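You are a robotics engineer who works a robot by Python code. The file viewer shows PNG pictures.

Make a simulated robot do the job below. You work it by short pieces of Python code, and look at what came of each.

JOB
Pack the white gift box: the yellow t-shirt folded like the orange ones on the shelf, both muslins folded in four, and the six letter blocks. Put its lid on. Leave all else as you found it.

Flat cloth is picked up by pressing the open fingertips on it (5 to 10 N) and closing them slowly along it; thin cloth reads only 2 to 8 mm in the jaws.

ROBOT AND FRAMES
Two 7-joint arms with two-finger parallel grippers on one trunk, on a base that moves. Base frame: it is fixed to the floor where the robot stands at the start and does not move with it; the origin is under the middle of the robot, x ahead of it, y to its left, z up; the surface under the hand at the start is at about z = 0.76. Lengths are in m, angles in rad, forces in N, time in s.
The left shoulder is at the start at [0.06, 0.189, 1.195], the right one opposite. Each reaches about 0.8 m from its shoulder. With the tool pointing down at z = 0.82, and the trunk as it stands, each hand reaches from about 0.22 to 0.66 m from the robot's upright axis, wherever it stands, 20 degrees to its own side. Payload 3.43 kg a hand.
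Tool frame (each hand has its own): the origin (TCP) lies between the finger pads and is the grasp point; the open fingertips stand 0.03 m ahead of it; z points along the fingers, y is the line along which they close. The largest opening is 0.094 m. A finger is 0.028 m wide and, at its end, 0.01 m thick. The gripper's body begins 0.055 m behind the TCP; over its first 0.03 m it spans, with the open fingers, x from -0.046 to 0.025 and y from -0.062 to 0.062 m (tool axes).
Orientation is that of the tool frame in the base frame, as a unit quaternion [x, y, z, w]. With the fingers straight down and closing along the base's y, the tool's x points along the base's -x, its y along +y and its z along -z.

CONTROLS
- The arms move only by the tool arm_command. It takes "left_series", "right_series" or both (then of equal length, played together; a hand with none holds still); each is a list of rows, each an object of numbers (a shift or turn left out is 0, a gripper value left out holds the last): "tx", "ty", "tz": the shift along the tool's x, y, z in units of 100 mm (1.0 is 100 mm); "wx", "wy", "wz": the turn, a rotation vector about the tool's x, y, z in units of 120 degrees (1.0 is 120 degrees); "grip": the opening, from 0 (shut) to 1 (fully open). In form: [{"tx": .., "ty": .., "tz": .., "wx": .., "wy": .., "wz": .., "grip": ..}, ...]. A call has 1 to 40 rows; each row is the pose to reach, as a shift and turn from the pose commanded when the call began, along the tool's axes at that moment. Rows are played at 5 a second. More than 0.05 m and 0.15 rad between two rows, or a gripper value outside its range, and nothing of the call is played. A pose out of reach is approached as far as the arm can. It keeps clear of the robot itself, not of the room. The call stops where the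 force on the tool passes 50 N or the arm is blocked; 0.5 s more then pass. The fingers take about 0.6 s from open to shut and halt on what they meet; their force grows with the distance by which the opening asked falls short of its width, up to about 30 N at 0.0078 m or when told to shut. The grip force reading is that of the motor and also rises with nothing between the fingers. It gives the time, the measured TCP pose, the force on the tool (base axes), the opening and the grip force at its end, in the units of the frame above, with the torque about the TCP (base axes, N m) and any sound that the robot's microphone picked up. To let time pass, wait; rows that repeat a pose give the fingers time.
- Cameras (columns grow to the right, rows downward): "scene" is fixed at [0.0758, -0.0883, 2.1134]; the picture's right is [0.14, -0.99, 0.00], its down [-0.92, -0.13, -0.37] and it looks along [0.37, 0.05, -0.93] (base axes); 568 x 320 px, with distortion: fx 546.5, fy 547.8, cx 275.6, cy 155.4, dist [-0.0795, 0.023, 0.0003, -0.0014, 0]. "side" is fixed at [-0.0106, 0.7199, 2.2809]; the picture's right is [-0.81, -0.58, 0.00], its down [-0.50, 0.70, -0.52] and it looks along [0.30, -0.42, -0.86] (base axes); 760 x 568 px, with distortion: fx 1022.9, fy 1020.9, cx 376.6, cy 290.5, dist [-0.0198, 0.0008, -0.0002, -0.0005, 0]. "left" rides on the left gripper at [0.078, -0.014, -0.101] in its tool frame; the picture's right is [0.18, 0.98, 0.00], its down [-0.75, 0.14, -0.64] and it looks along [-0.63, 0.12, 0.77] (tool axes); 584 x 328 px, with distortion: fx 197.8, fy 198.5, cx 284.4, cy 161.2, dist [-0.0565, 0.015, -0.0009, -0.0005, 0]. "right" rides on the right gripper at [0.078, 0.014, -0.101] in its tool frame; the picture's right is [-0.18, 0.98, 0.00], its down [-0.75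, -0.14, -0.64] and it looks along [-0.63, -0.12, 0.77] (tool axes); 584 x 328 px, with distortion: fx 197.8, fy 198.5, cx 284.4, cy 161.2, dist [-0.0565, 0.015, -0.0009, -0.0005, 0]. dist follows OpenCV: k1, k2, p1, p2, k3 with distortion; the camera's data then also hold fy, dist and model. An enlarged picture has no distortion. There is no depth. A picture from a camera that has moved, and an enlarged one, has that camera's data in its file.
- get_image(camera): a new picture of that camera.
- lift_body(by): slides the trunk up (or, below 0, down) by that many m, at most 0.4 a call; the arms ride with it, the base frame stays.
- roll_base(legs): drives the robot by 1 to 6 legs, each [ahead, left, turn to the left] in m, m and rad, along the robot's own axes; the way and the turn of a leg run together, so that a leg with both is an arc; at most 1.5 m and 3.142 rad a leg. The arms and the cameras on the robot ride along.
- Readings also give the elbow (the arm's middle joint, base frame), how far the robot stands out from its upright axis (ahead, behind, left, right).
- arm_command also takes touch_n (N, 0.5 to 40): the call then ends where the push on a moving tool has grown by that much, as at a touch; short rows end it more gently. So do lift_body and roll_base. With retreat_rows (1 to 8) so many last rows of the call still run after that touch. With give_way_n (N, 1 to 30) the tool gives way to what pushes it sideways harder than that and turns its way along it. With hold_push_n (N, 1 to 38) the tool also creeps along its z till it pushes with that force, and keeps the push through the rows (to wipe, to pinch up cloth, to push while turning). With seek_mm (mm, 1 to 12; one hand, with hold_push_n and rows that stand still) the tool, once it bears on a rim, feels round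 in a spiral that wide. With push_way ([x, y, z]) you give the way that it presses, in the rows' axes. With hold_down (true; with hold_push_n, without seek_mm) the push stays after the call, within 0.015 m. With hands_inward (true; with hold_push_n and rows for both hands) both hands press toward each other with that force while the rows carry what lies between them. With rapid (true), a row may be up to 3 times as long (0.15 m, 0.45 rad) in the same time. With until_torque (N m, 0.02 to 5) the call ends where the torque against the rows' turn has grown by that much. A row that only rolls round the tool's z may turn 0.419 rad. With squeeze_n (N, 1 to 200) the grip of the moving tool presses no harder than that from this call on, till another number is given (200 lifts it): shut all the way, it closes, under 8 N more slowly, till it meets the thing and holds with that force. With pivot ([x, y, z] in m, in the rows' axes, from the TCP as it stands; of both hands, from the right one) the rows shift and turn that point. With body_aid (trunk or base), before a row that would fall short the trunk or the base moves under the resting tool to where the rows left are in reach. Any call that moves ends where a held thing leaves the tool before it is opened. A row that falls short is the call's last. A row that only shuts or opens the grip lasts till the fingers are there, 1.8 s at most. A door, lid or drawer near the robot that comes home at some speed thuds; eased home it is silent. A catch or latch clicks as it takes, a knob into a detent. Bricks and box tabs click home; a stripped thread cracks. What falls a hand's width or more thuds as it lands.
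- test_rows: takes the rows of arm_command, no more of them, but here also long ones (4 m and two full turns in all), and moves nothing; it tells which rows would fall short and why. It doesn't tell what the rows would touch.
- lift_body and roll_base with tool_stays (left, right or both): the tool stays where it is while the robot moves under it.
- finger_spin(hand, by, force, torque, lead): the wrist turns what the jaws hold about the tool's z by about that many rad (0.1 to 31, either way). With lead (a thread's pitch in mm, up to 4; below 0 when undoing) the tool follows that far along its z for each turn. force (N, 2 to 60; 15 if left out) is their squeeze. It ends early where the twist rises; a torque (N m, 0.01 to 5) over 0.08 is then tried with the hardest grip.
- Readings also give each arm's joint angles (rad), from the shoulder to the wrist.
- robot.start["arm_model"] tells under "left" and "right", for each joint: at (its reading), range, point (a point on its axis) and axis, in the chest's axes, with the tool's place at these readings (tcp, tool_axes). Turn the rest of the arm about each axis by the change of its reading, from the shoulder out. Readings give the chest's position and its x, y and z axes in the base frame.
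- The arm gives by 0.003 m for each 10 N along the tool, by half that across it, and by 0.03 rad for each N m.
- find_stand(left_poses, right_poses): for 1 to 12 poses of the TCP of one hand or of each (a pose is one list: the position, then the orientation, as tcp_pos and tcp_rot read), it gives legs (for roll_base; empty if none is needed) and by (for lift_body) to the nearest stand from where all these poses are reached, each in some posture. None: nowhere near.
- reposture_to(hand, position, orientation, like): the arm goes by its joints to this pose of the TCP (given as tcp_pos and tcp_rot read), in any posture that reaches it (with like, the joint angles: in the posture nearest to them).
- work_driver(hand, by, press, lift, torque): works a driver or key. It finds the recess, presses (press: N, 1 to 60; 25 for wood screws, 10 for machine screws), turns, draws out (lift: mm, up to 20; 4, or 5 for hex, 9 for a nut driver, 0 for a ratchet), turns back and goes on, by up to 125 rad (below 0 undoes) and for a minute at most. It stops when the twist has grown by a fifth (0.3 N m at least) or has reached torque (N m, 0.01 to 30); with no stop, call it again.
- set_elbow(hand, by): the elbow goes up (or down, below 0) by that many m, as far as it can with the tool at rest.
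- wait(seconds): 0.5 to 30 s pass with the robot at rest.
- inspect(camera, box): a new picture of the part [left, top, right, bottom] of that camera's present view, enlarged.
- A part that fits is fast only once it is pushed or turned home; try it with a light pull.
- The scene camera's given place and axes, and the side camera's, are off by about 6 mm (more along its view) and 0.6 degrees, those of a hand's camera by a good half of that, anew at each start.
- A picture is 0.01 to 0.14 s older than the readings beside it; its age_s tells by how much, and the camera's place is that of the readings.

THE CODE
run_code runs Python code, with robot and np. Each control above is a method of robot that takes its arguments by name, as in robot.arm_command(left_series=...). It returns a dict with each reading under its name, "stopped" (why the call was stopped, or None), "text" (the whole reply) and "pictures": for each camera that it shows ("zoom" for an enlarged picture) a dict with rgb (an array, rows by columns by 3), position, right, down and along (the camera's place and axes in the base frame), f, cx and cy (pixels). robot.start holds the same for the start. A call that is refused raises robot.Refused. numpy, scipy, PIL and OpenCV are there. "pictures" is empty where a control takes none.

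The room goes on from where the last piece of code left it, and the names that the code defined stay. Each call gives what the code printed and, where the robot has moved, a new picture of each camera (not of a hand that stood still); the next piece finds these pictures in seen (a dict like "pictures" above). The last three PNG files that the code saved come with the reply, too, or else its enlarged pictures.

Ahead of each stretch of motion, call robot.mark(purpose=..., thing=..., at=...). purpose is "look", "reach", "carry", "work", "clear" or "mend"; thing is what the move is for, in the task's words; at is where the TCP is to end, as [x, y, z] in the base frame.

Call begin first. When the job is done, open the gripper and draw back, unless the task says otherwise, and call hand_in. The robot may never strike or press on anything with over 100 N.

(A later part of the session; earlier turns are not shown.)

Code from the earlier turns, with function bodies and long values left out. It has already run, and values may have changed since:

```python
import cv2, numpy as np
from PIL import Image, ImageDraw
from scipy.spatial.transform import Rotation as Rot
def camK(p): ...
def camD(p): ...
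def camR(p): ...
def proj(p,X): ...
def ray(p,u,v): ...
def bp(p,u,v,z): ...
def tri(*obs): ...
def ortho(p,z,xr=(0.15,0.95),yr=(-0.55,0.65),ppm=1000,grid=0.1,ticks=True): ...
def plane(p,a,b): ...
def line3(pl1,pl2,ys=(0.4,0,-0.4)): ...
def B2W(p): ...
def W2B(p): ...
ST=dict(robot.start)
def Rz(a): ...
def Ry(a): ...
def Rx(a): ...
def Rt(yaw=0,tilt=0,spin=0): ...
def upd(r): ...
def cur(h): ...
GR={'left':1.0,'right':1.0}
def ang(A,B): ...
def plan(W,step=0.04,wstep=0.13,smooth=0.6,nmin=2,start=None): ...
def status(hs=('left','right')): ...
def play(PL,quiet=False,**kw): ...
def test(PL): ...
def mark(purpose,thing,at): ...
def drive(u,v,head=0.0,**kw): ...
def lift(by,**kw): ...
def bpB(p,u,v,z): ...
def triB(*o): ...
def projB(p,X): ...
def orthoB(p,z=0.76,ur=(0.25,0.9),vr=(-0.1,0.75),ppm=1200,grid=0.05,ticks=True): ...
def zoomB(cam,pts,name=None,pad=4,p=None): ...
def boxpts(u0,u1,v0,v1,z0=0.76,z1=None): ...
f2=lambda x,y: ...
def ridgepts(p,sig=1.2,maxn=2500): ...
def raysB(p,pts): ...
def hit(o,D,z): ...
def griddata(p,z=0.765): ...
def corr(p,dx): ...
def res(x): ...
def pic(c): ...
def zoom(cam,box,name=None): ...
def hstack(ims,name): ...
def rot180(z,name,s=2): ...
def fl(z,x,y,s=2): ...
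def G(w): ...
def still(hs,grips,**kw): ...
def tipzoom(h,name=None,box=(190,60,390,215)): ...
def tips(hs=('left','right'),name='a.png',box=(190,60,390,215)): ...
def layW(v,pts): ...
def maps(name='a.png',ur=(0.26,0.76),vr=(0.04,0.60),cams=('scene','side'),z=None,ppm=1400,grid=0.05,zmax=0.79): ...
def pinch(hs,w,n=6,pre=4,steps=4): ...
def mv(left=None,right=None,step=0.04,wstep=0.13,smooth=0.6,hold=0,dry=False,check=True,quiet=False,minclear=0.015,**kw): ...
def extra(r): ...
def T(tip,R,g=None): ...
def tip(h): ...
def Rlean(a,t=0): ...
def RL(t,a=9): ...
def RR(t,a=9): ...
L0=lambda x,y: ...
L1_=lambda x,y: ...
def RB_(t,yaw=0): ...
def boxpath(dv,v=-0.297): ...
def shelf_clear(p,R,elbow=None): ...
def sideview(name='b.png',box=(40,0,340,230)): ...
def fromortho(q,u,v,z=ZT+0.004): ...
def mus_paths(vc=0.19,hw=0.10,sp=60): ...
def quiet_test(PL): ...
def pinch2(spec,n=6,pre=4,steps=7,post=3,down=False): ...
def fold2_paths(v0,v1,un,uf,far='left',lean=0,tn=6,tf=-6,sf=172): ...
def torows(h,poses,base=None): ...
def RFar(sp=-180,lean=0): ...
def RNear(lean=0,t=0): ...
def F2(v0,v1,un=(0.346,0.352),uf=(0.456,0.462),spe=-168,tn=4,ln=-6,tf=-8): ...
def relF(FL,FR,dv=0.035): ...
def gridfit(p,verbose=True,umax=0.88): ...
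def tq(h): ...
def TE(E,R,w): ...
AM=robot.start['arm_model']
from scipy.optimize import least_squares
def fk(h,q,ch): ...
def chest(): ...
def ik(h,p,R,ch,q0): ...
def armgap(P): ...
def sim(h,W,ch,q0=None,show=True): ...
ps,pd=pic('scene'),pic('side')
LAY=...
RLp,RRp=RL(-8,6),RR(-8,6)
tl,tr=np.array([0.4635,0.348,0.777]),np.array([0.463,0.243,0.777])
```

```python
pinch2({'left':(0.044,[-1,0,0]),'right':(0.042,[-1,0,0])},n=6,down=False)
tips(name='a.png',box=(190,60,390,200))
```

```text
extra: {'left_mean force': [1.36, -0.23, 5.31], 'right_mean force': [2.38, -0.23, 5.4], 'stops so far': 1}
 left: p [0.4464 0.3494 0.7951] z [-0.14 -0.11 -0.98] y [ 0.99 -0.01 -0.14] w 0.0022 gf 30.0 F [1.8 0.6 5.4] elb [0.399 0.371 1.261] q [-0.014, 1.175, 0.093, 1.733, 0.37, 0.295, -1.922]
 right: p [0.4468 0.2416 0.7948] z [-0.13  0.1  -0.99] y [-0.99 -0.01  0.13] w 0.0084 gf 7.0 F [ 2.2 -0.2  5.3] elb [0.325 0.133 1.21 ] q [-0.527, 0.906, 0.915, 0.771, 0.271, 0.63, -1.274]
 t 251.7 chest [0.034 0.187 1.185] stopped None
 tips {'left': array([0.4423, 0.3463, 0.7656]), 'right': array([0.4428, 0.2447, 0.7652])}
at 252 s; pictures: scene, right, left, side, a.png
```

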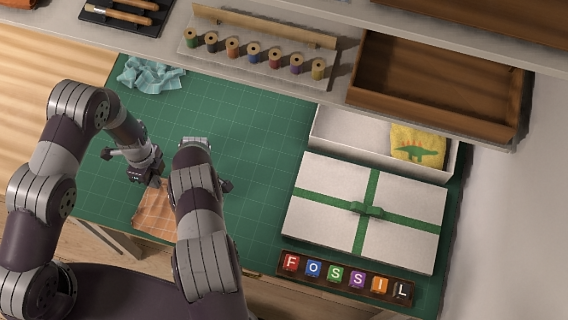

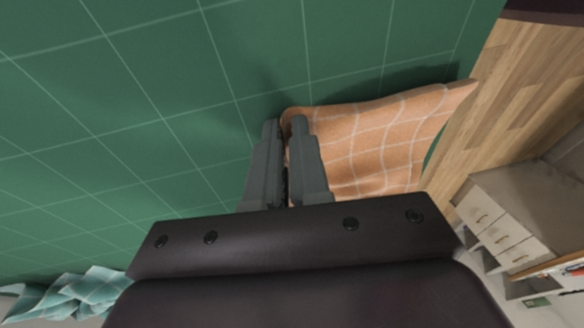

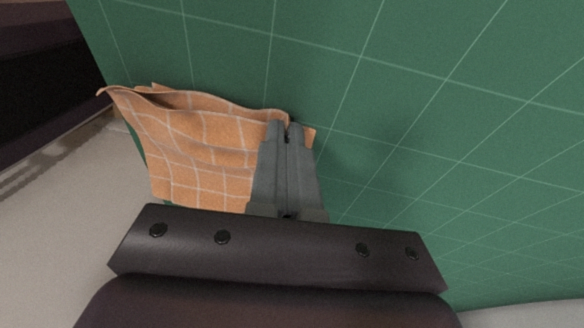

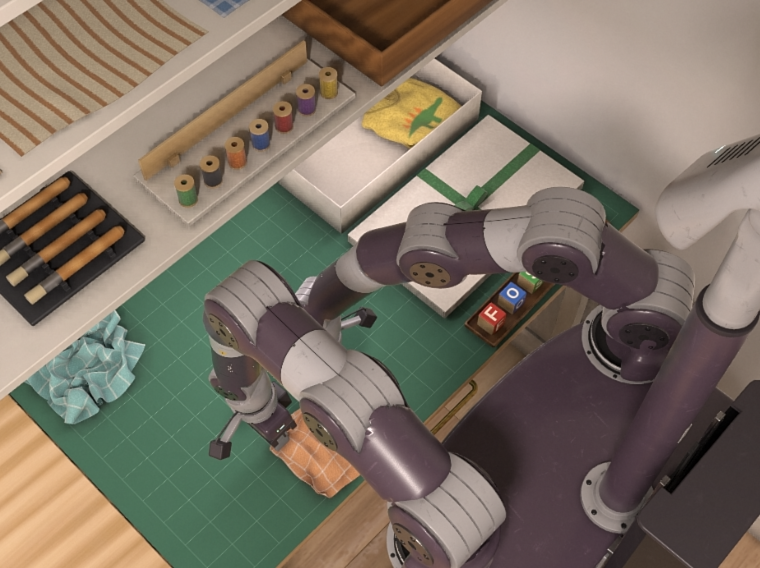

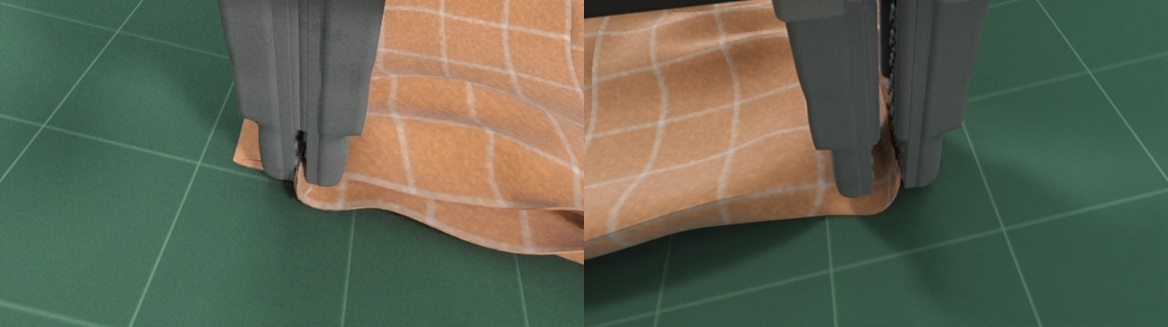

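```python
def pinch3(spec,n=7,pre=4,steps=7,post=3,share=1.0,sink=0.001):
    "spec: hand->(opening, horizontal direction in which the scooping finger moves); the scooping finger stays level"
    ser={};kw={}
    for h,(w,d) in spec.items():
        p,R=cur(h);s=np.sign(R[:,1]@np.array(d,float));y=s*R[:,1];hz=np.array([y[0],y[1],0]);hz/=np.linalg.norm(hz)
        rows=[{'grip':G(w)}]*pre
        for k in range(1,steps+1):
            f=k/steps;dp=f*share*(w-0.003)*hz-y*(w-0.003)*f/2-np.array([0,0,sink*min(1,2*f)]);t=R.T@dp*10
            rows.append({'tx':float(t[0]),'ty':float(t[1]),'tz':float(t[2]),'grip':G(w*(1-f))})
        rows+=[dict(rows[-1])]*post
        ser[h+'_series']=rows
    r=upd(robot.arm_command(**ser,hold_push_n=n,**kw));extra(r)
    for h in spec: GR[h]=0
    status(tuple(spec));print(' tips',{h:tip(h).round(4) for h in spec});return r
mark('mend','peach muslin',T(tl,RLp)[0])
RLq=RL(-6,4)
mv(left=[T((0.445,0.347,0.775),RLp,G(0.008)),T((0.455,0.348,0.779),RLp,G(0.028)),T((0.4625,0.349,0.775),RLq,G(0.043)),T((0.4625,0.349,0.7695),RLq,G(0.043))],step=0.008,smooth=0.3)
tips(name='a.png',box=(190,60,390,200))
```

```text
shelf gap {'left': 0.12}
 test(6 rows): every row is in reach
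 extra: {'stops so far': 1}
 left: p [0.465  0.3516 0.7975] z [-0.11 -0.07 -0.99] y [ 0.99 -0.01 -0.11] w 0.0432 gf 0.1 F [-0.2  0.4  0.3] elb [0.4   0.367 1.261] q [-0.028, 1.189, 0.065, 1.698, 0.232, 0.304, -1.775]
 t 253.4 chest [0.034 0.187 1.185] stopped None
at 253 s; pictures: scene, left, side, a.png
```

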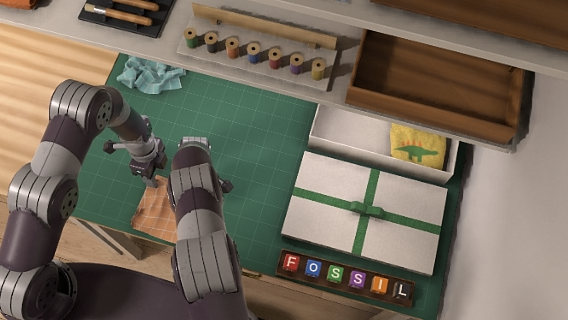

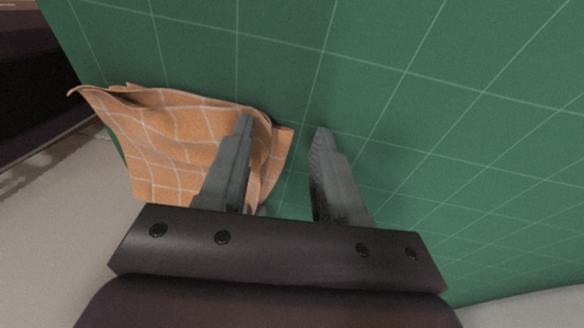

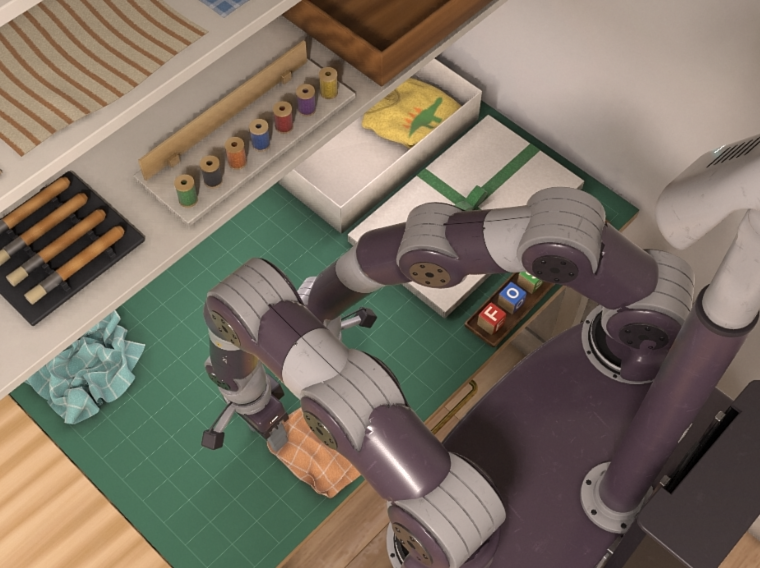

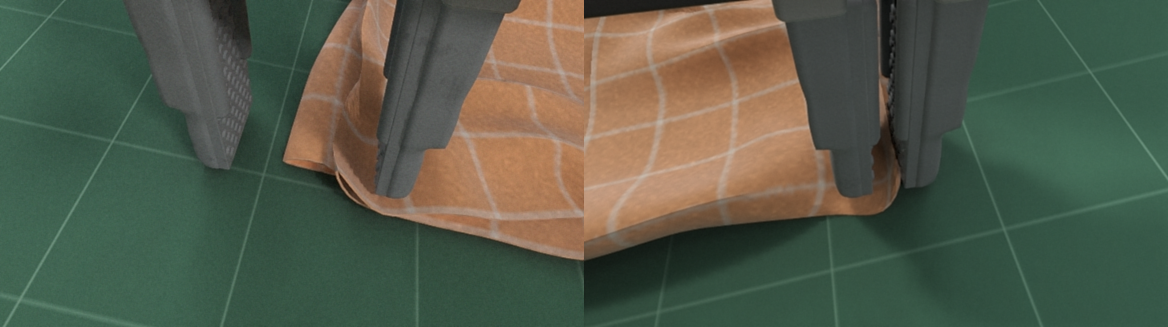

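```python
pinch3({'left':(0.043,[-1,0,0])},n=7,pre=3)
tips(name='a.png',box=(190,60,390,200))
```

```text
extra: {'left_mean force': [2.72, -0.17, 6.26], 'right_mean force': [1.05, -0.12, 5.28], 'stops so far': 1}
 left: p [0.4455 0.3513 0.793 ] z [-0.1  -0.07 -0.99] y [ 1.   -0.01 -0.1 ] w 0.0079 gf 6.5 F [2.7 0.4 5.8] elb [0.398 0.366 1.263] q [-0.03, 1.157, 0.115, 1.754, 0.319, 0.22, -1.864]
 t 256.1 chest [0.033 0.187 1.185] stopped None
 tips {'left': array([0.4426, 0.3494, 0.7632])}
at 256 s; pictures: scene, left, side, a.png
```

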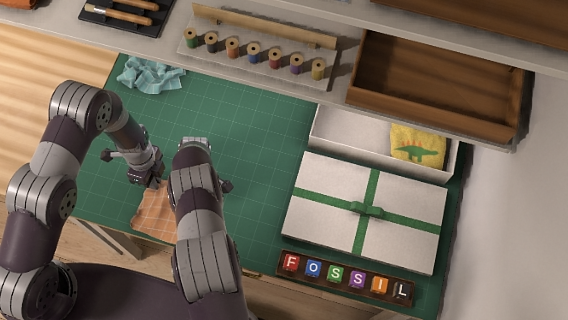

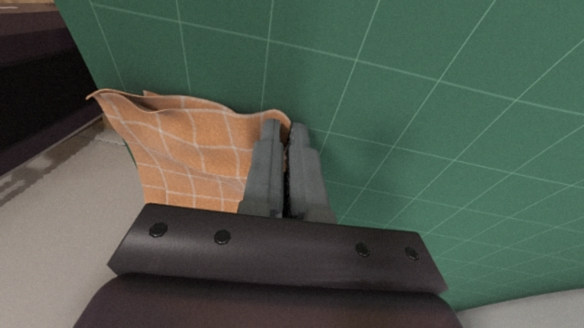

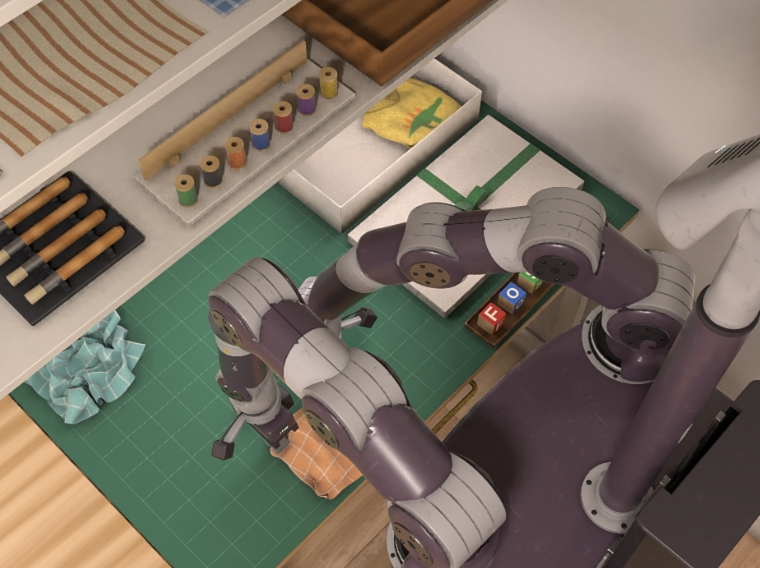

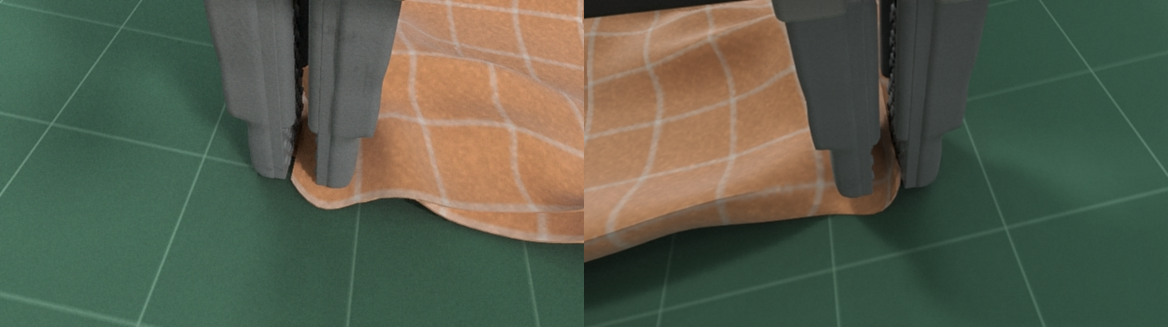

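```python
def both(path,vl,vr,a=7,g=None):
    "path: (u,dv,z,tilt[,g])"
    L=[T((w[0],vl+w[1],w[2]),RL(w[3],a),w[4] if len(w)>4 else g) for w in path]
    Rr=[T((w[0],vr+w[1],w[2]),RR(w[3],a),w[4] if len(w)>4 else g) for w in path]
    return dict(left=L,right=Rr)
UP=[(0.443,0,0.80,-6),(0.445,-0.005,0.86,-1),(0.47,-0.03,0.925,6),(0.505,-0.08,0.955,12),(0.535,-0.141,0.962,17)]
W=both(UP,0.349,0.2435,7,0)
sim('left',W['left'],chest());sim('right',W['right'],chest())
mark('carry','peach muslin',T((0.735,-0.148,0.793),RR(24,7))[0])
mv(**W,step=0.03,smooth=0.6)
tips(name='a.png',box=(150,20,430,200))
```

```text
left [0.443 0.349 0.8  ] q [ 0.    1.06  0.12  1.8   0.43  0.3  -2.  ] err 0.000 0.0 arm 0.122 hand 0.127 wrist [0.468 0.378 1.032]
   left [0.445 0.344 0.86 ] q [-0.01  0.84  0.14  1.96  0.52  0.25 -2.07] err 0.000 0.0 arm 0.133 hand 0.132 wrist [0.449 0.373 1.093]
   left [0.47  0.319 0.925] q [-0.08  0.68  0.07  2.05  0.48  0.25 -1.95] err 0.000 0.0 arm 0.137 hand 0.103 wrist [0.445 0.348 1.157]
   left [0.505 0.269 0.955] q [-0.21  0.67  0.01  2.02  0.33  0.23 -1.66] err 0.000 0.0 arm 0.126 hand 0.077 wrist [0.456 0.297 1.183]
   left [0.535 0.208 0.962] q [-0.36  0.73 -0.02  1.91  0.04  0.2  -1.23] err 0.000 0.0 arm 0.116 hand 0.057 wrist [0.466 0.235 1.185]
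   right [0.443 0.244 0.8  ] q [-0.52  0.76  0.97  0.86  0.28  0.61 -1.29] err 0.000 0.0 arm 0.128 hand 0.127 wrist [0.468 0.215 1.032]
   right [0.445 0.238 0.86 ] q [-0.53  0.5   1.02  1.03  0.22  0.56 -1.22] err 0.000 0.0 arm 0.133 hand 0.132 wrist [0.449 0.21  1.093]
   right [0.47  0.214 0.925] q [-0.49  0.27  1.04  1.16  0.12  0.53 -1.17] err 0.000 0.0 arm 0.137 hand 0.103 wrist [0.445 0.185 1.157]
   right [0.505 0.163 0.955] q [-0.36  0.16  1.05  1.21  0.08  0.48 -1.27] err 0.000 0.0 arm 0.126 hand 0.077 wrist [0.456 0.136 1.183]
   right [0.535 0.103 0.962] q [-0.2   0.12  1.09  1.22  0.14  0.4  -1.47] err 0.000 0.0 arm 0.116 hand 0.057 wrist [0.466 0.075 1.185]
 shelf gap {'left': 0.057, 'right': 0.057}
 test(12 rows): every row is in reach
 extra: {'stops so far': 1}
 left: p [0.527  0.2124 0.9873] z [ 0.29 -0.12 -0.95] y [0.96 0.04 0.28] w 0.0019 gf 28.7 F [-0.1  0.2  0.4] elb [0.312 0.293 1.401] q [-0.354, 0.723, -0.007, 1.906, 0.049, 0.204, -1.243]
 right: p [0.524  0.0981 0.9878] z [ 0.29  0.11 -0.95] y [-0.96  0.04 -0.29] w 0.0024 gf 25.9 F [-0.6 -0.2 -0.2] elb [0.266 0.034 1.369] q [-0.206, 0.112, 1.084, 1.251, 0.138, 0.379, -1.464]
 t 259.7 chest [0.034 0.186 1.185] stopped None
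at 260 s; pictures: scene, right, left, side, a.png
```

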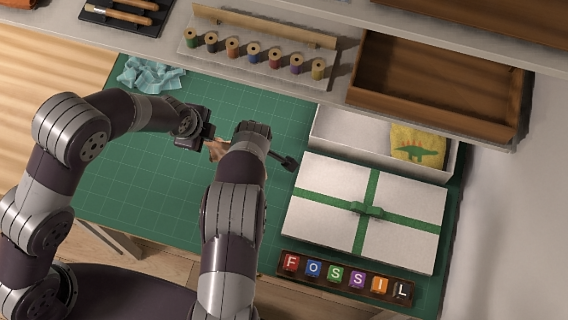

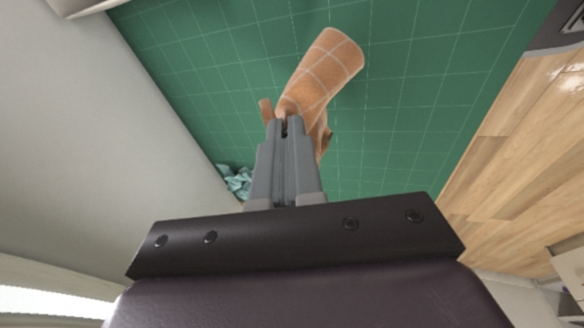

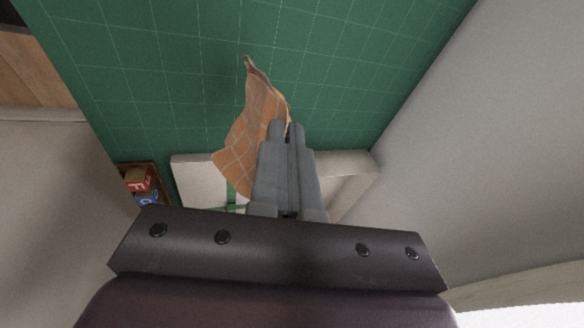

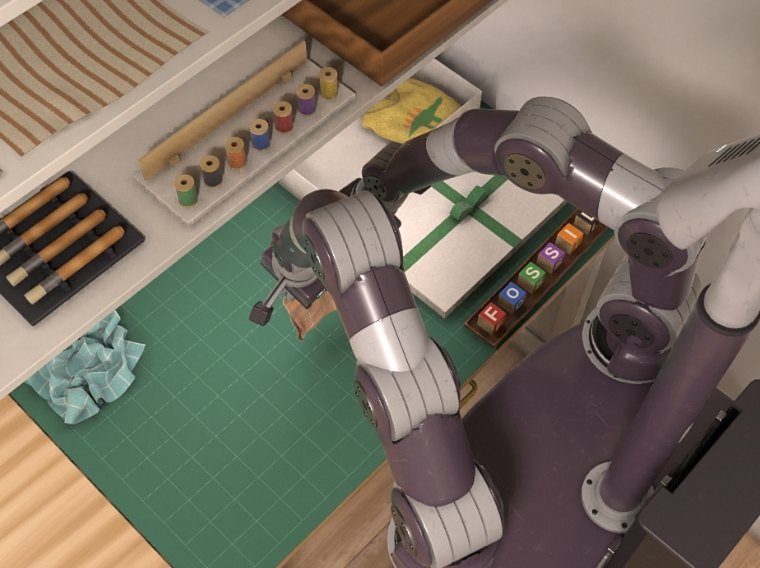

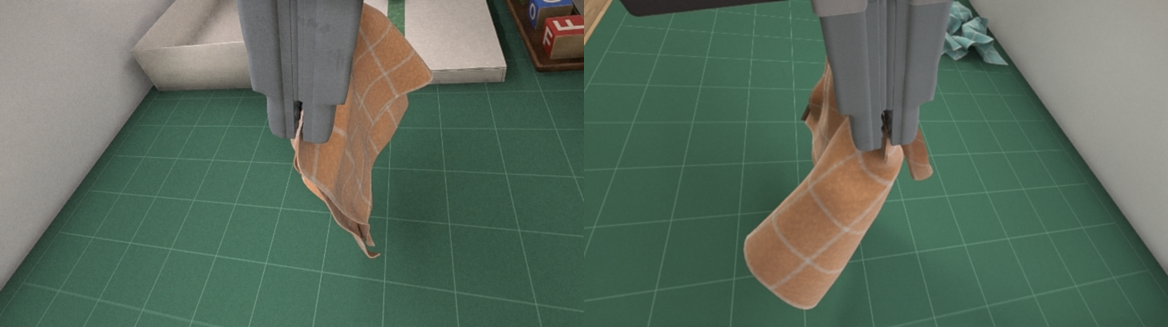

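```python
zr=zoom('right',(200,10,400,190));rot180(zr,'a.png',2)
zl=zoom('left',(190,40,370,205));rot180(zl,'b.png',2)
z1=zoom('side',(250,250,380,350));z2=zoom('scene',(170,110,270,180))
hstack([Image.fromarray(z1['rgb']),Image.fromarray(z2['rgb'])],'c.png')
```

```text
at 260 s; pictures: a.png, b.png, c.png
```

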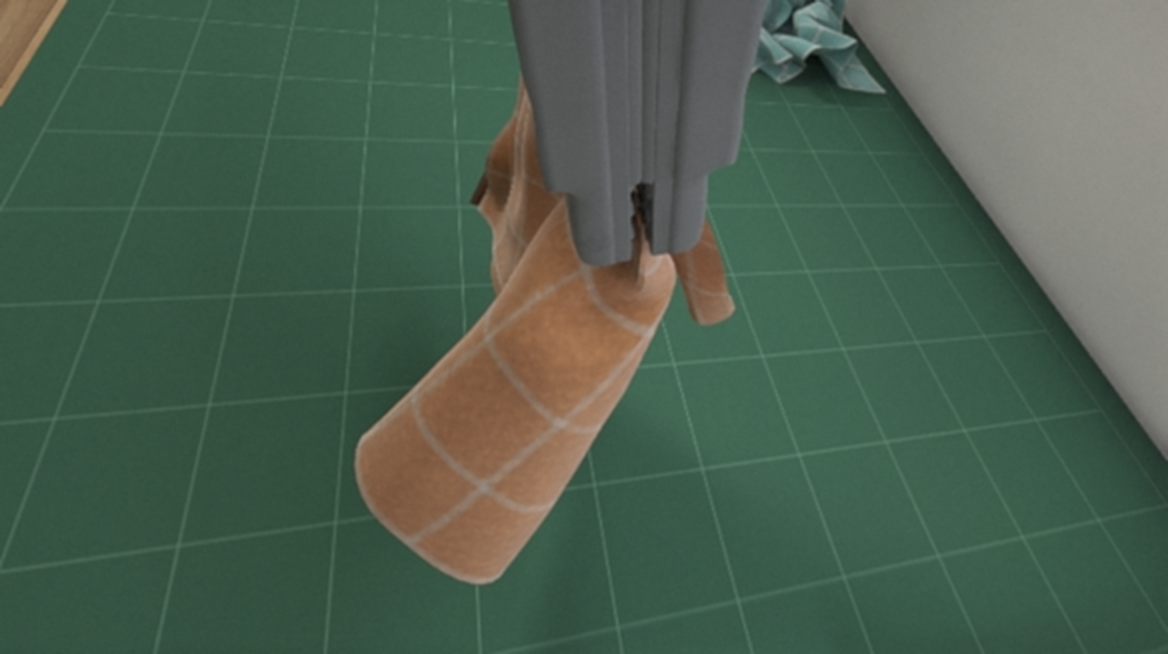

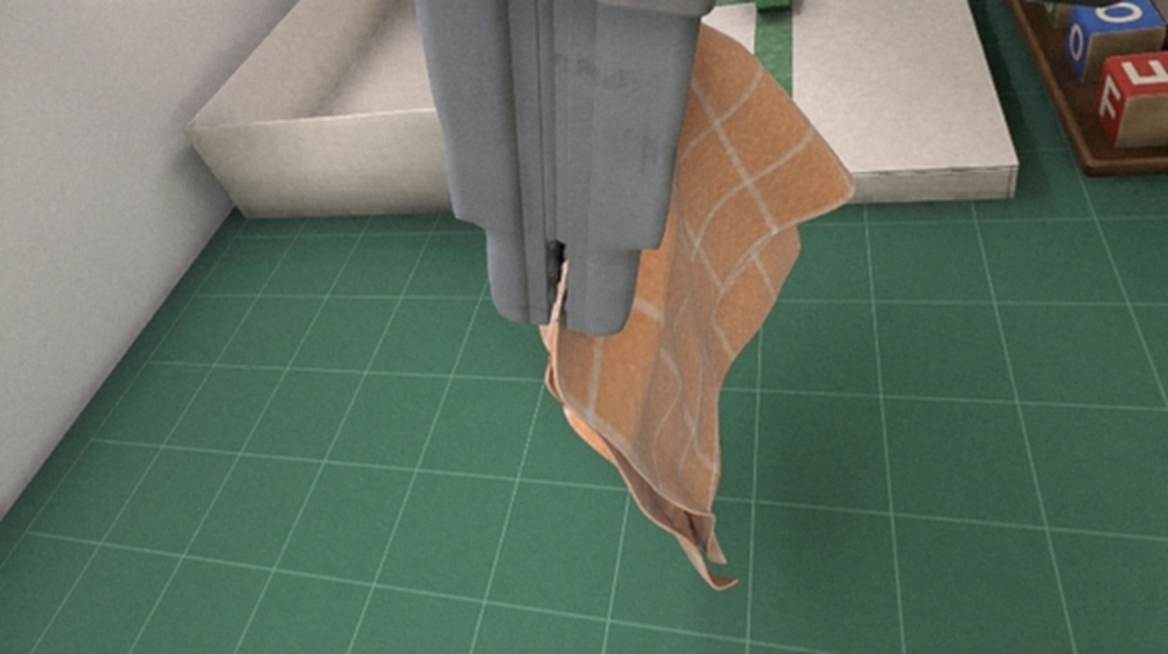

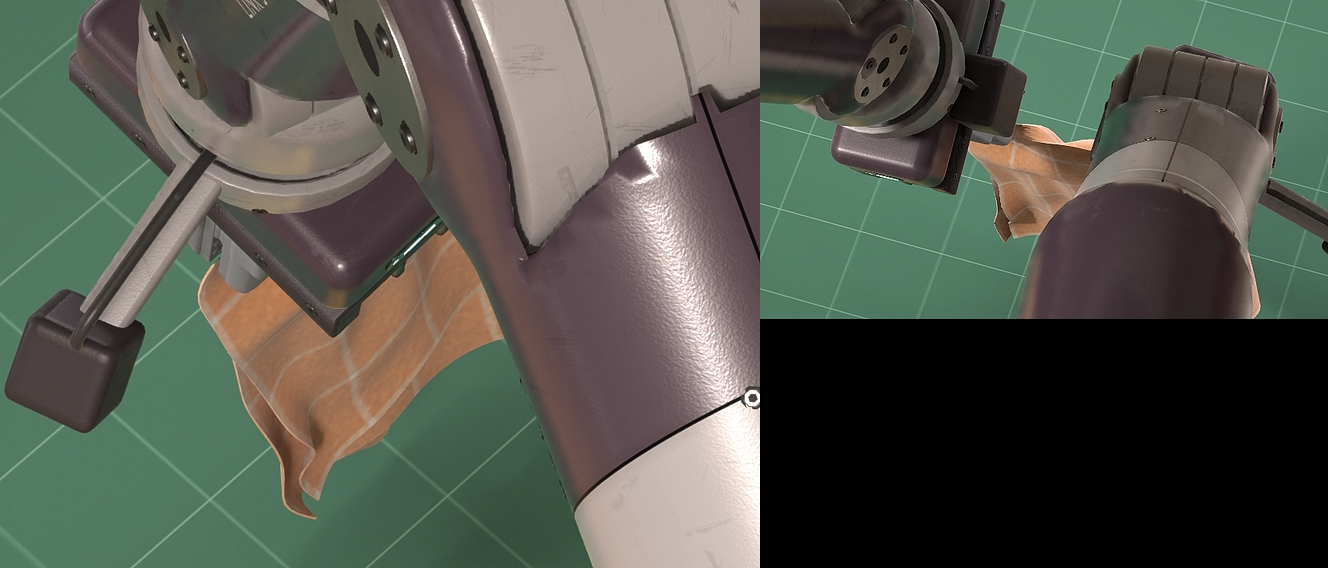

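```python
z2=zoom('scene',(195,125,245,170));Image.fromarray(z2['rgb']).resize((1136,638),Image.LANCZOS).save('a.png');print(z2['rgb'].shape)
z3=zoom('right',(245,85,315,135));rot180(z3,'b.png',2)
print('left bottom corners',triB(fl(zl,725,562),(z1,320,498)),triB(fl(zl,738,582),(z1,316,518)))
print('right belly',triB(fl(zl,853,190),fl(zr,357,462)))
for zz in(0.96,0.93,0.9,0.87,0.84): print(zz,bpB(*fl(zr,715,322),zz).round(3),bpB(*fl(zr,485,582),zz).round(3))
print(tip('left'),tip('right'))
```

```text
(319, 568, 3)
left bottom corners (array([0.5244, 0.2078, 0.8251]), [0.0011, 0.0011]) (array([0.5203, 0.2132, 0.8256]), [0.0011, 0.0011])
right belly (array([0.4807, 0.0928, 0.8687]), [0.0017, 0.0017])
0.96 [0.543 0.075 0.96 ] [0.497 0.039 0.96 ]
0.93 [0.56  0.091 0.93 ] [0.501 0.046 0.93 ]
0.9 [0.576 0.108 0.9  ] [0.505 0.053 0.9  ]
0.87 [0.593 0.125 0.87 ] [0.51 0.06 0.87]
0.84 [0.61  0.142 0.84 ] [0.514 0.068 0.84 ]
[0.5355284  0.20892523 0.9587591 ] [0.53286365 0.10150589 0.95932867]
at 260 s; pictures: a.png, b.png
```

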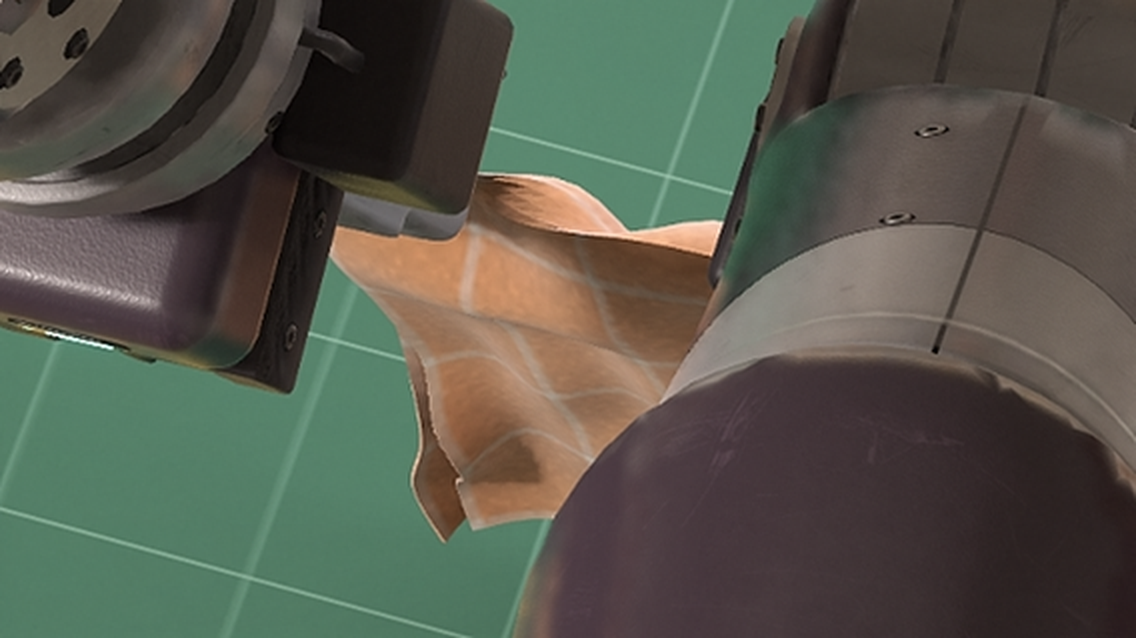

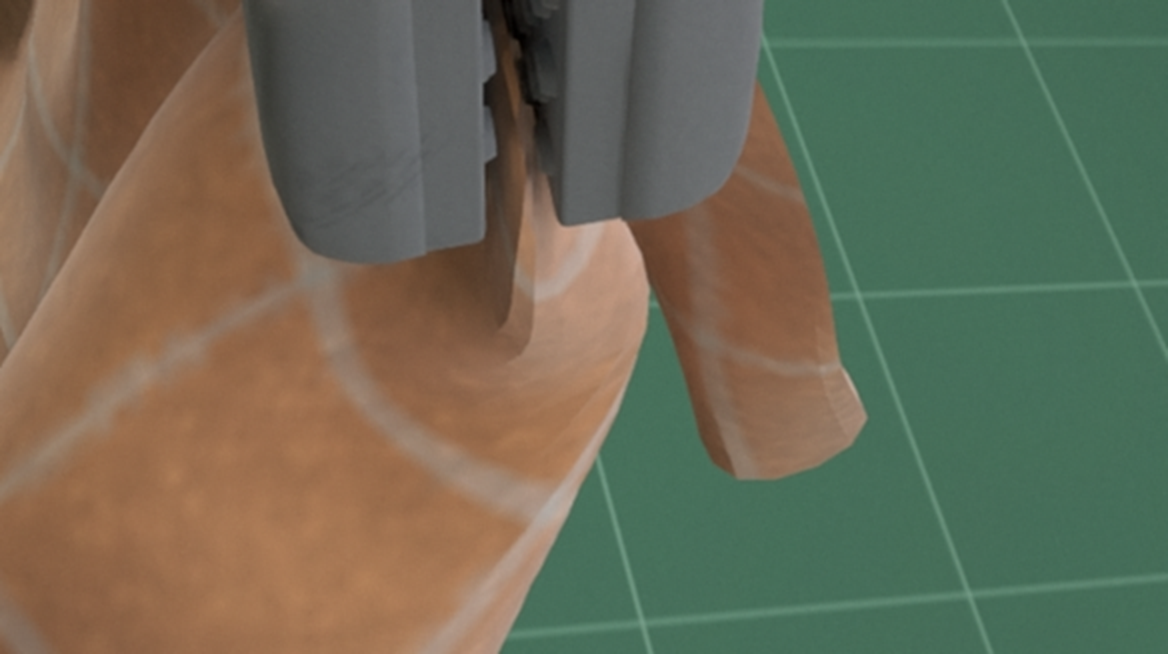

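```python
from PIL import ImageDraw
zl2=zoom('left',(255,75,325,135));im=Image.fromarray(zl2['rgb'][::-1,::-1]).resize((1168,654),Image.LANCZOS);im.save('a.png')
def mark_on(z,pts,name,flip=True,s=2):
    H,W=z['rgb'].shape[:2];im=Image.fromarray(z['rgb'][::-1,::-1] if flip else z['rgb']).resize((W*s,H*s),Image.LANCZOS);d=ImageDraw.Draw(im)
    for i,(x,y) in enumerate(projB(z,np.array(pts,float))):
        if flip: x,y=W-1-x,H-1-y
        d.ellipse([x*s-3,y*s-3,x*s+3,y*s+3],fill='red');d.text((x*s+5,y*s),str(i),fill='yellow')
    im.save(name)
cand=[bpB(*fl(zr,715,322),zz) for zz in(0.93,0.91,0.89,0.87,0.85,0.83)]
mark_on(zl,cand,'b.png')
z2=zoom('scene',(190,110,280,175));mark_on(z2,cand,'c.png',False)
```

```text
at 260 s; pictures: a.png, b.png, c.png
```

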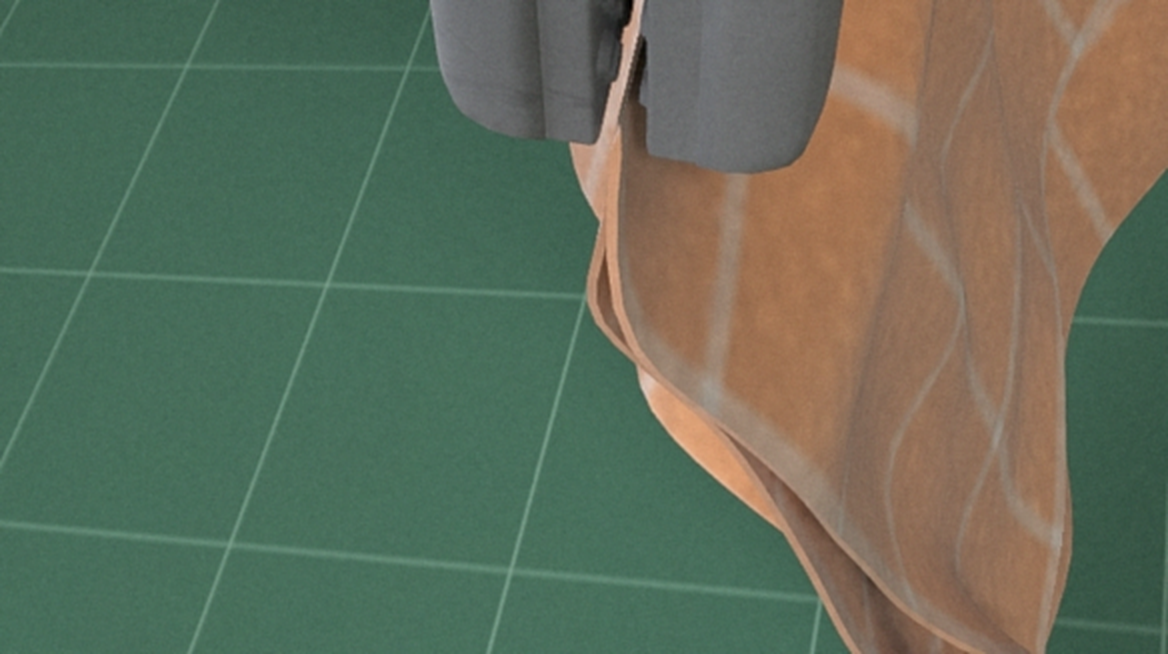

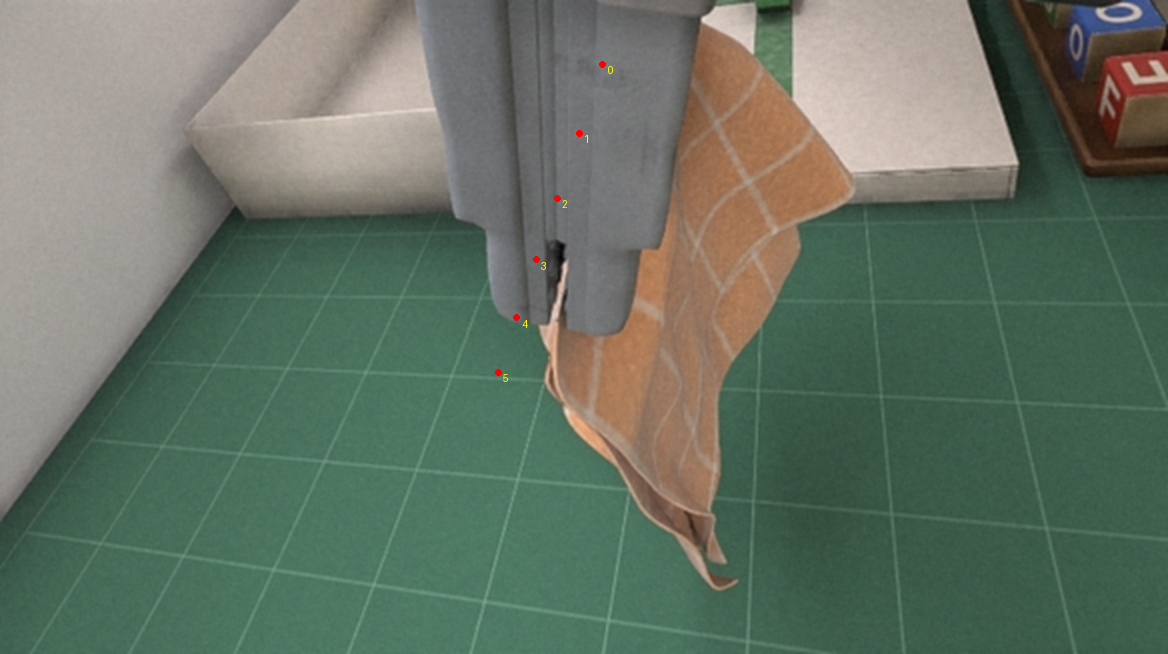

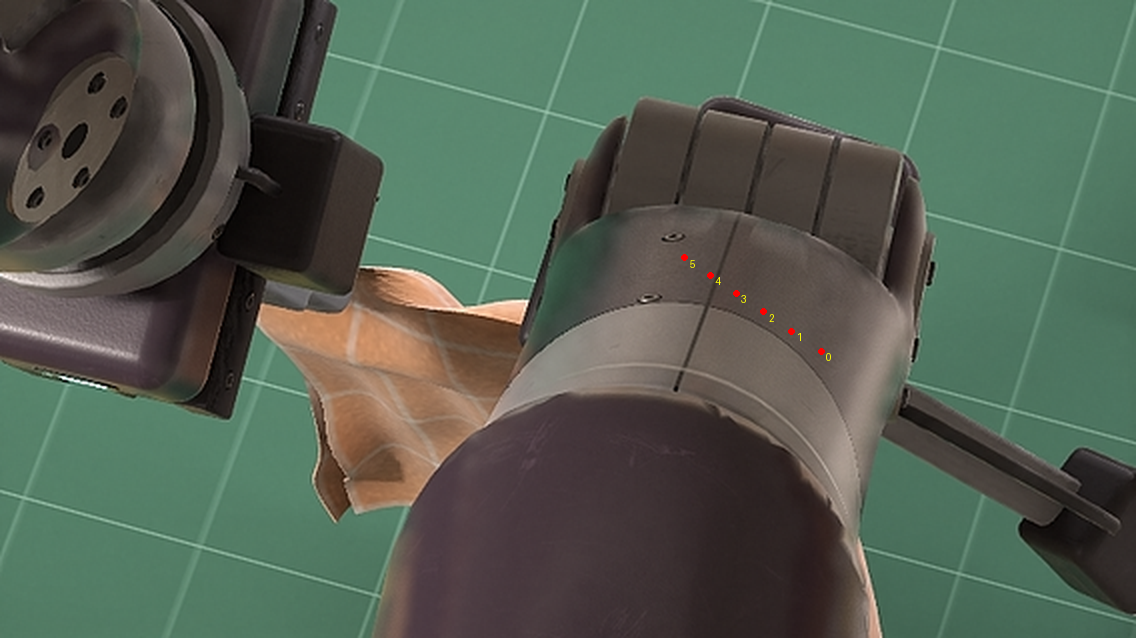

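```python
drive(0.012,-0.06)
r=lift(-0.175,tool_stays='both');status()
tips(name='a.png',box=(150,20,430,200))
```

```text
extra: {'stops so far': 1}
 base [ 0.0108 -0.0613  0.    ] 0.27 None
 extra: {'stops so far': 1}
 left: p [ 0.5085 -0.0363  0.9883] z [ 0.29 -0.12 -0.95] y [0.96 0.04 0.28] w 0.0019 gf 28.1 F [0.1 0.  0.2] elb [0.214 0.073 1.295] q [-0.354, 0.457, -0.15, 1.808, 0.017, 0.71, -1.211]
 right: p [ 0.5056 -0.1502  0.9888] z [ 0.29  0.11 -0.95] y [-0.96  0.04 -0.29] w 0.0024 gf 25.6 F [-0.7 -0.2 -0.4] elb [ 0.188 -0.227  1.263] q [-0.206, -0.098, 0.84, 1.248, 0.068, 0.833, -1.381]
 t 265.8 chest [ 0.014 -0.063  1.011] stopped None
at 266 s; pictures: scene, right, left, side, a.png
```

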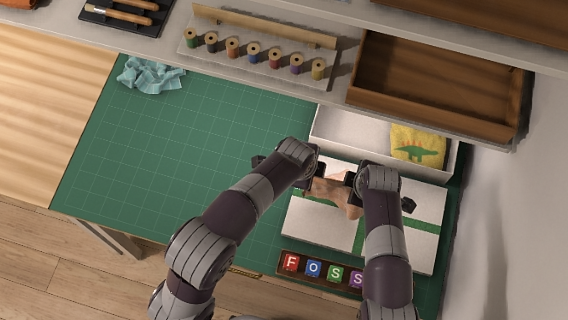

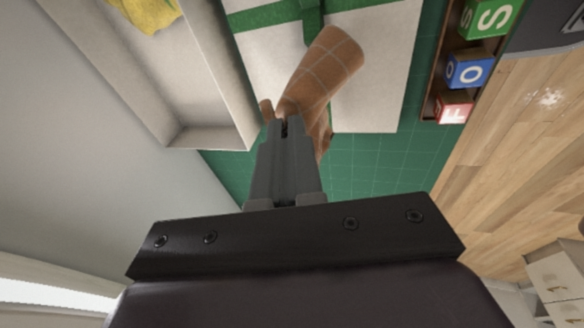

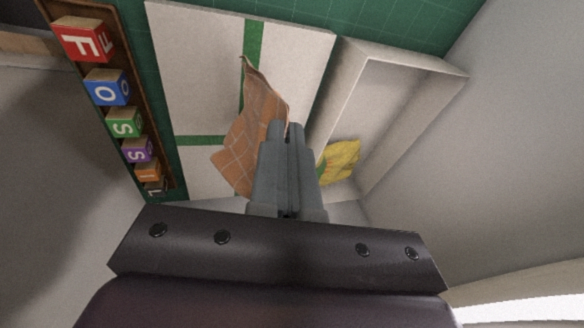

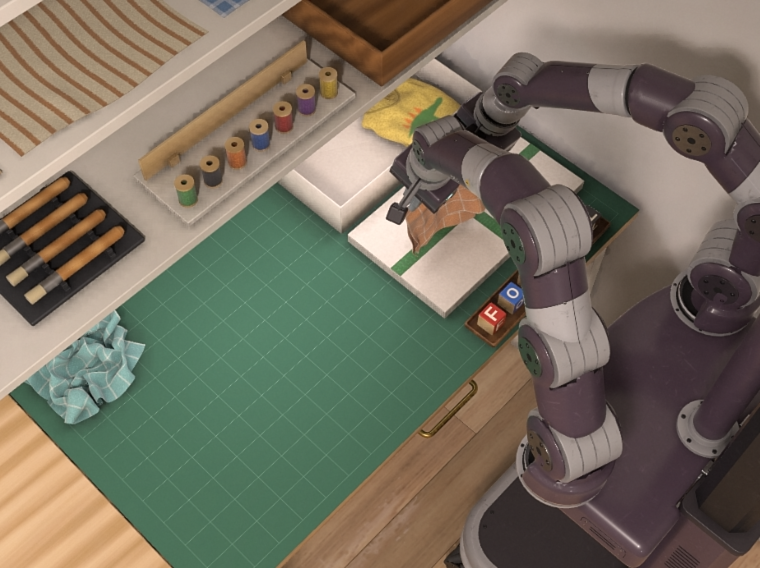

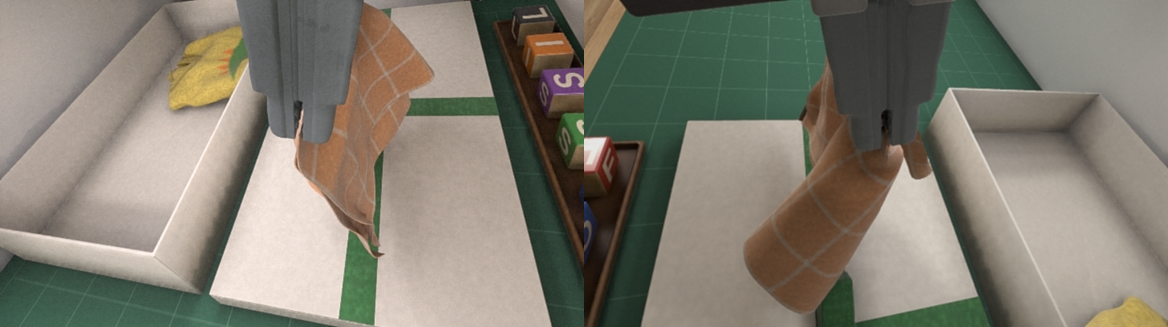

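```python
V1={'lb':zoom('left',(40,0,200,205)),'lbox':zoom('left',(290,20,480,205)),'rb':zoom('right',(410,0,540,135)),'rbox':zoom('right',(40,0,280,165)),'L':pic('left'),'R':pic('right')}
z2=zoom('scene',(290,150,390,230));Image.fromarray(z2['rgb']).resize((1136,638),Image.LANCZOS).save('c.png')
vl,vr=-0.042,-0.149
IN=[(0.59,0,0.968,38),(0.66,0,0.964,53),(0.75,0,0.945,58),(0.81,0,0.92,58)]
W=both(IN,vl,vr,7,0)
sim('left',W['left'],chest());sim('right',W['right'],chest())
mv(**W,step=0.03,smooth=0.5,minclear=0.012)
tips(name='a.png',box=(120,0,460,205))
```

```text
left [ 0.59  -0.042  0.968] q [-0.37  0.46 -0.06  1.82 -0.47  0.29 -0.75] err 0.000 0.0 arm 0.137 hand 0.037 wrist [ 0.445 -0.019  1.152]
   left [ 0.66  -0.042  0.964] q [-0.36  0.17  0.86  1.1  -1.17  0.23 -0.1 ] err 0.000 0.0 arm 0.110 hand 0.016 wrist [ 0.472 -0.025  1.104]
   left [ 0.75  -0.042  0.945] q [-0.31  0.57  0.67  0.81 -1.18  0.21 -0.13] err 0.000 0.0 arm 0.037 hand 0.009 wrist [ 0.551 -0.027  1.069]
   left [ 0.81  -0.042  0.92 ] q [-0.28  1.02  0.21  0.73 -0.78  0.24 -0.56] err 0.000 0.0 arm 0.011 hand 0.010 wrist [ 0.611 -0.027  1.044]
   right [ 0.59  -0.149  0.968] q [-0.21 -0.1   0.96  1.2  -0.09  0.41 -1.25] err 0.000 0.0 arm 0.099 hand 0.037 wrist [ 0.445 -0.171  1.152]
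   right [ 0.66  -0.149  0.964] q [-0.21 -0.06  1.29  0.8  -0.47  0.21 -0.88] err 0.000 0.0 arm 0.101 hand 0.016 wrist [ 0.472 -0.166  1.104]
   right [ 0.75  -0.149  0.945] q [-0.18  0.4   1.06  0.51 -0.52  0.18 -0.86] err 0.000 0.0 arm 0.037 hand 0.009 wrist [ 0.551 -0.164  1.069]
   right [ 0.81  -0.149  0.92 ] q [-0.16  0.83  0.66  0.41 -0.32  0.24 -1.07] err 0.000 0.0 arm 0.011 hand 0.010 wrist [ 0.611 -0.164  1.044]
 shelf gap {'left': 0.0, 'right': 0.0}
Traceback (most recent call last):
  File "code117", line 8, in <module>
    mv(**W,step=0.03,smooth=0.5,minclear=0.012)
    ~~^^^^^^^^^^^^^^^^^^^^^^^^^^^^^^^^^^^^^^^^^
  File "code32", line 22, in mv
    if min(c.values())<minclear: raise RuntimeError('too near the shelf')
                                 ^^^^^^^^^^^^^^^^^^^^^^^^^^^^^^^^^^^^^^^^
RuntimeError: too near the shelf
at 266 s; pictures: c.png
```

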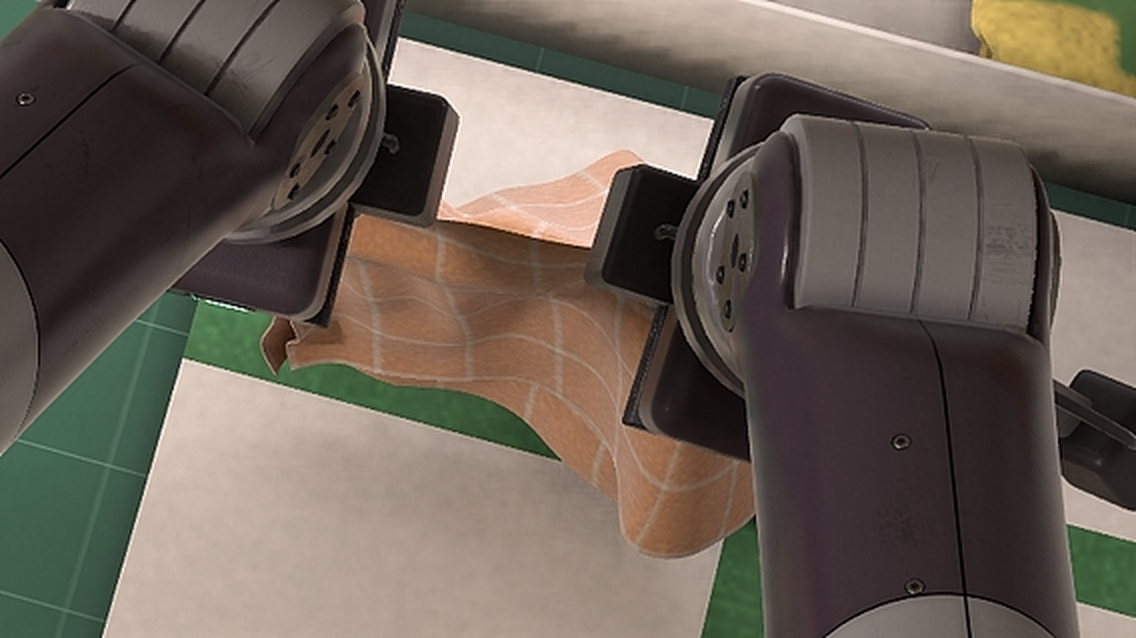

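```python
z2=zoom('scene',(305,160,375,225));Image.fromarray(z2['rgb']).resize((1136,638),Image.LANCZOS).save('c.png')
z3=zoom('right',(235,75,345,170));rot180(z3,'b.png',2)
z1=zoom('side',(395,160,505,265));Image.fromarray(z1['rgb']).save('a.png')
print(tip('left'),tip('right'))
```

```text
[ 0.51706465 -0.03984822  0.95977081] [ 0.51444252 -0.14676638  0.96033097]
at 266 s; pictures: c.png, b.png, a.png
```

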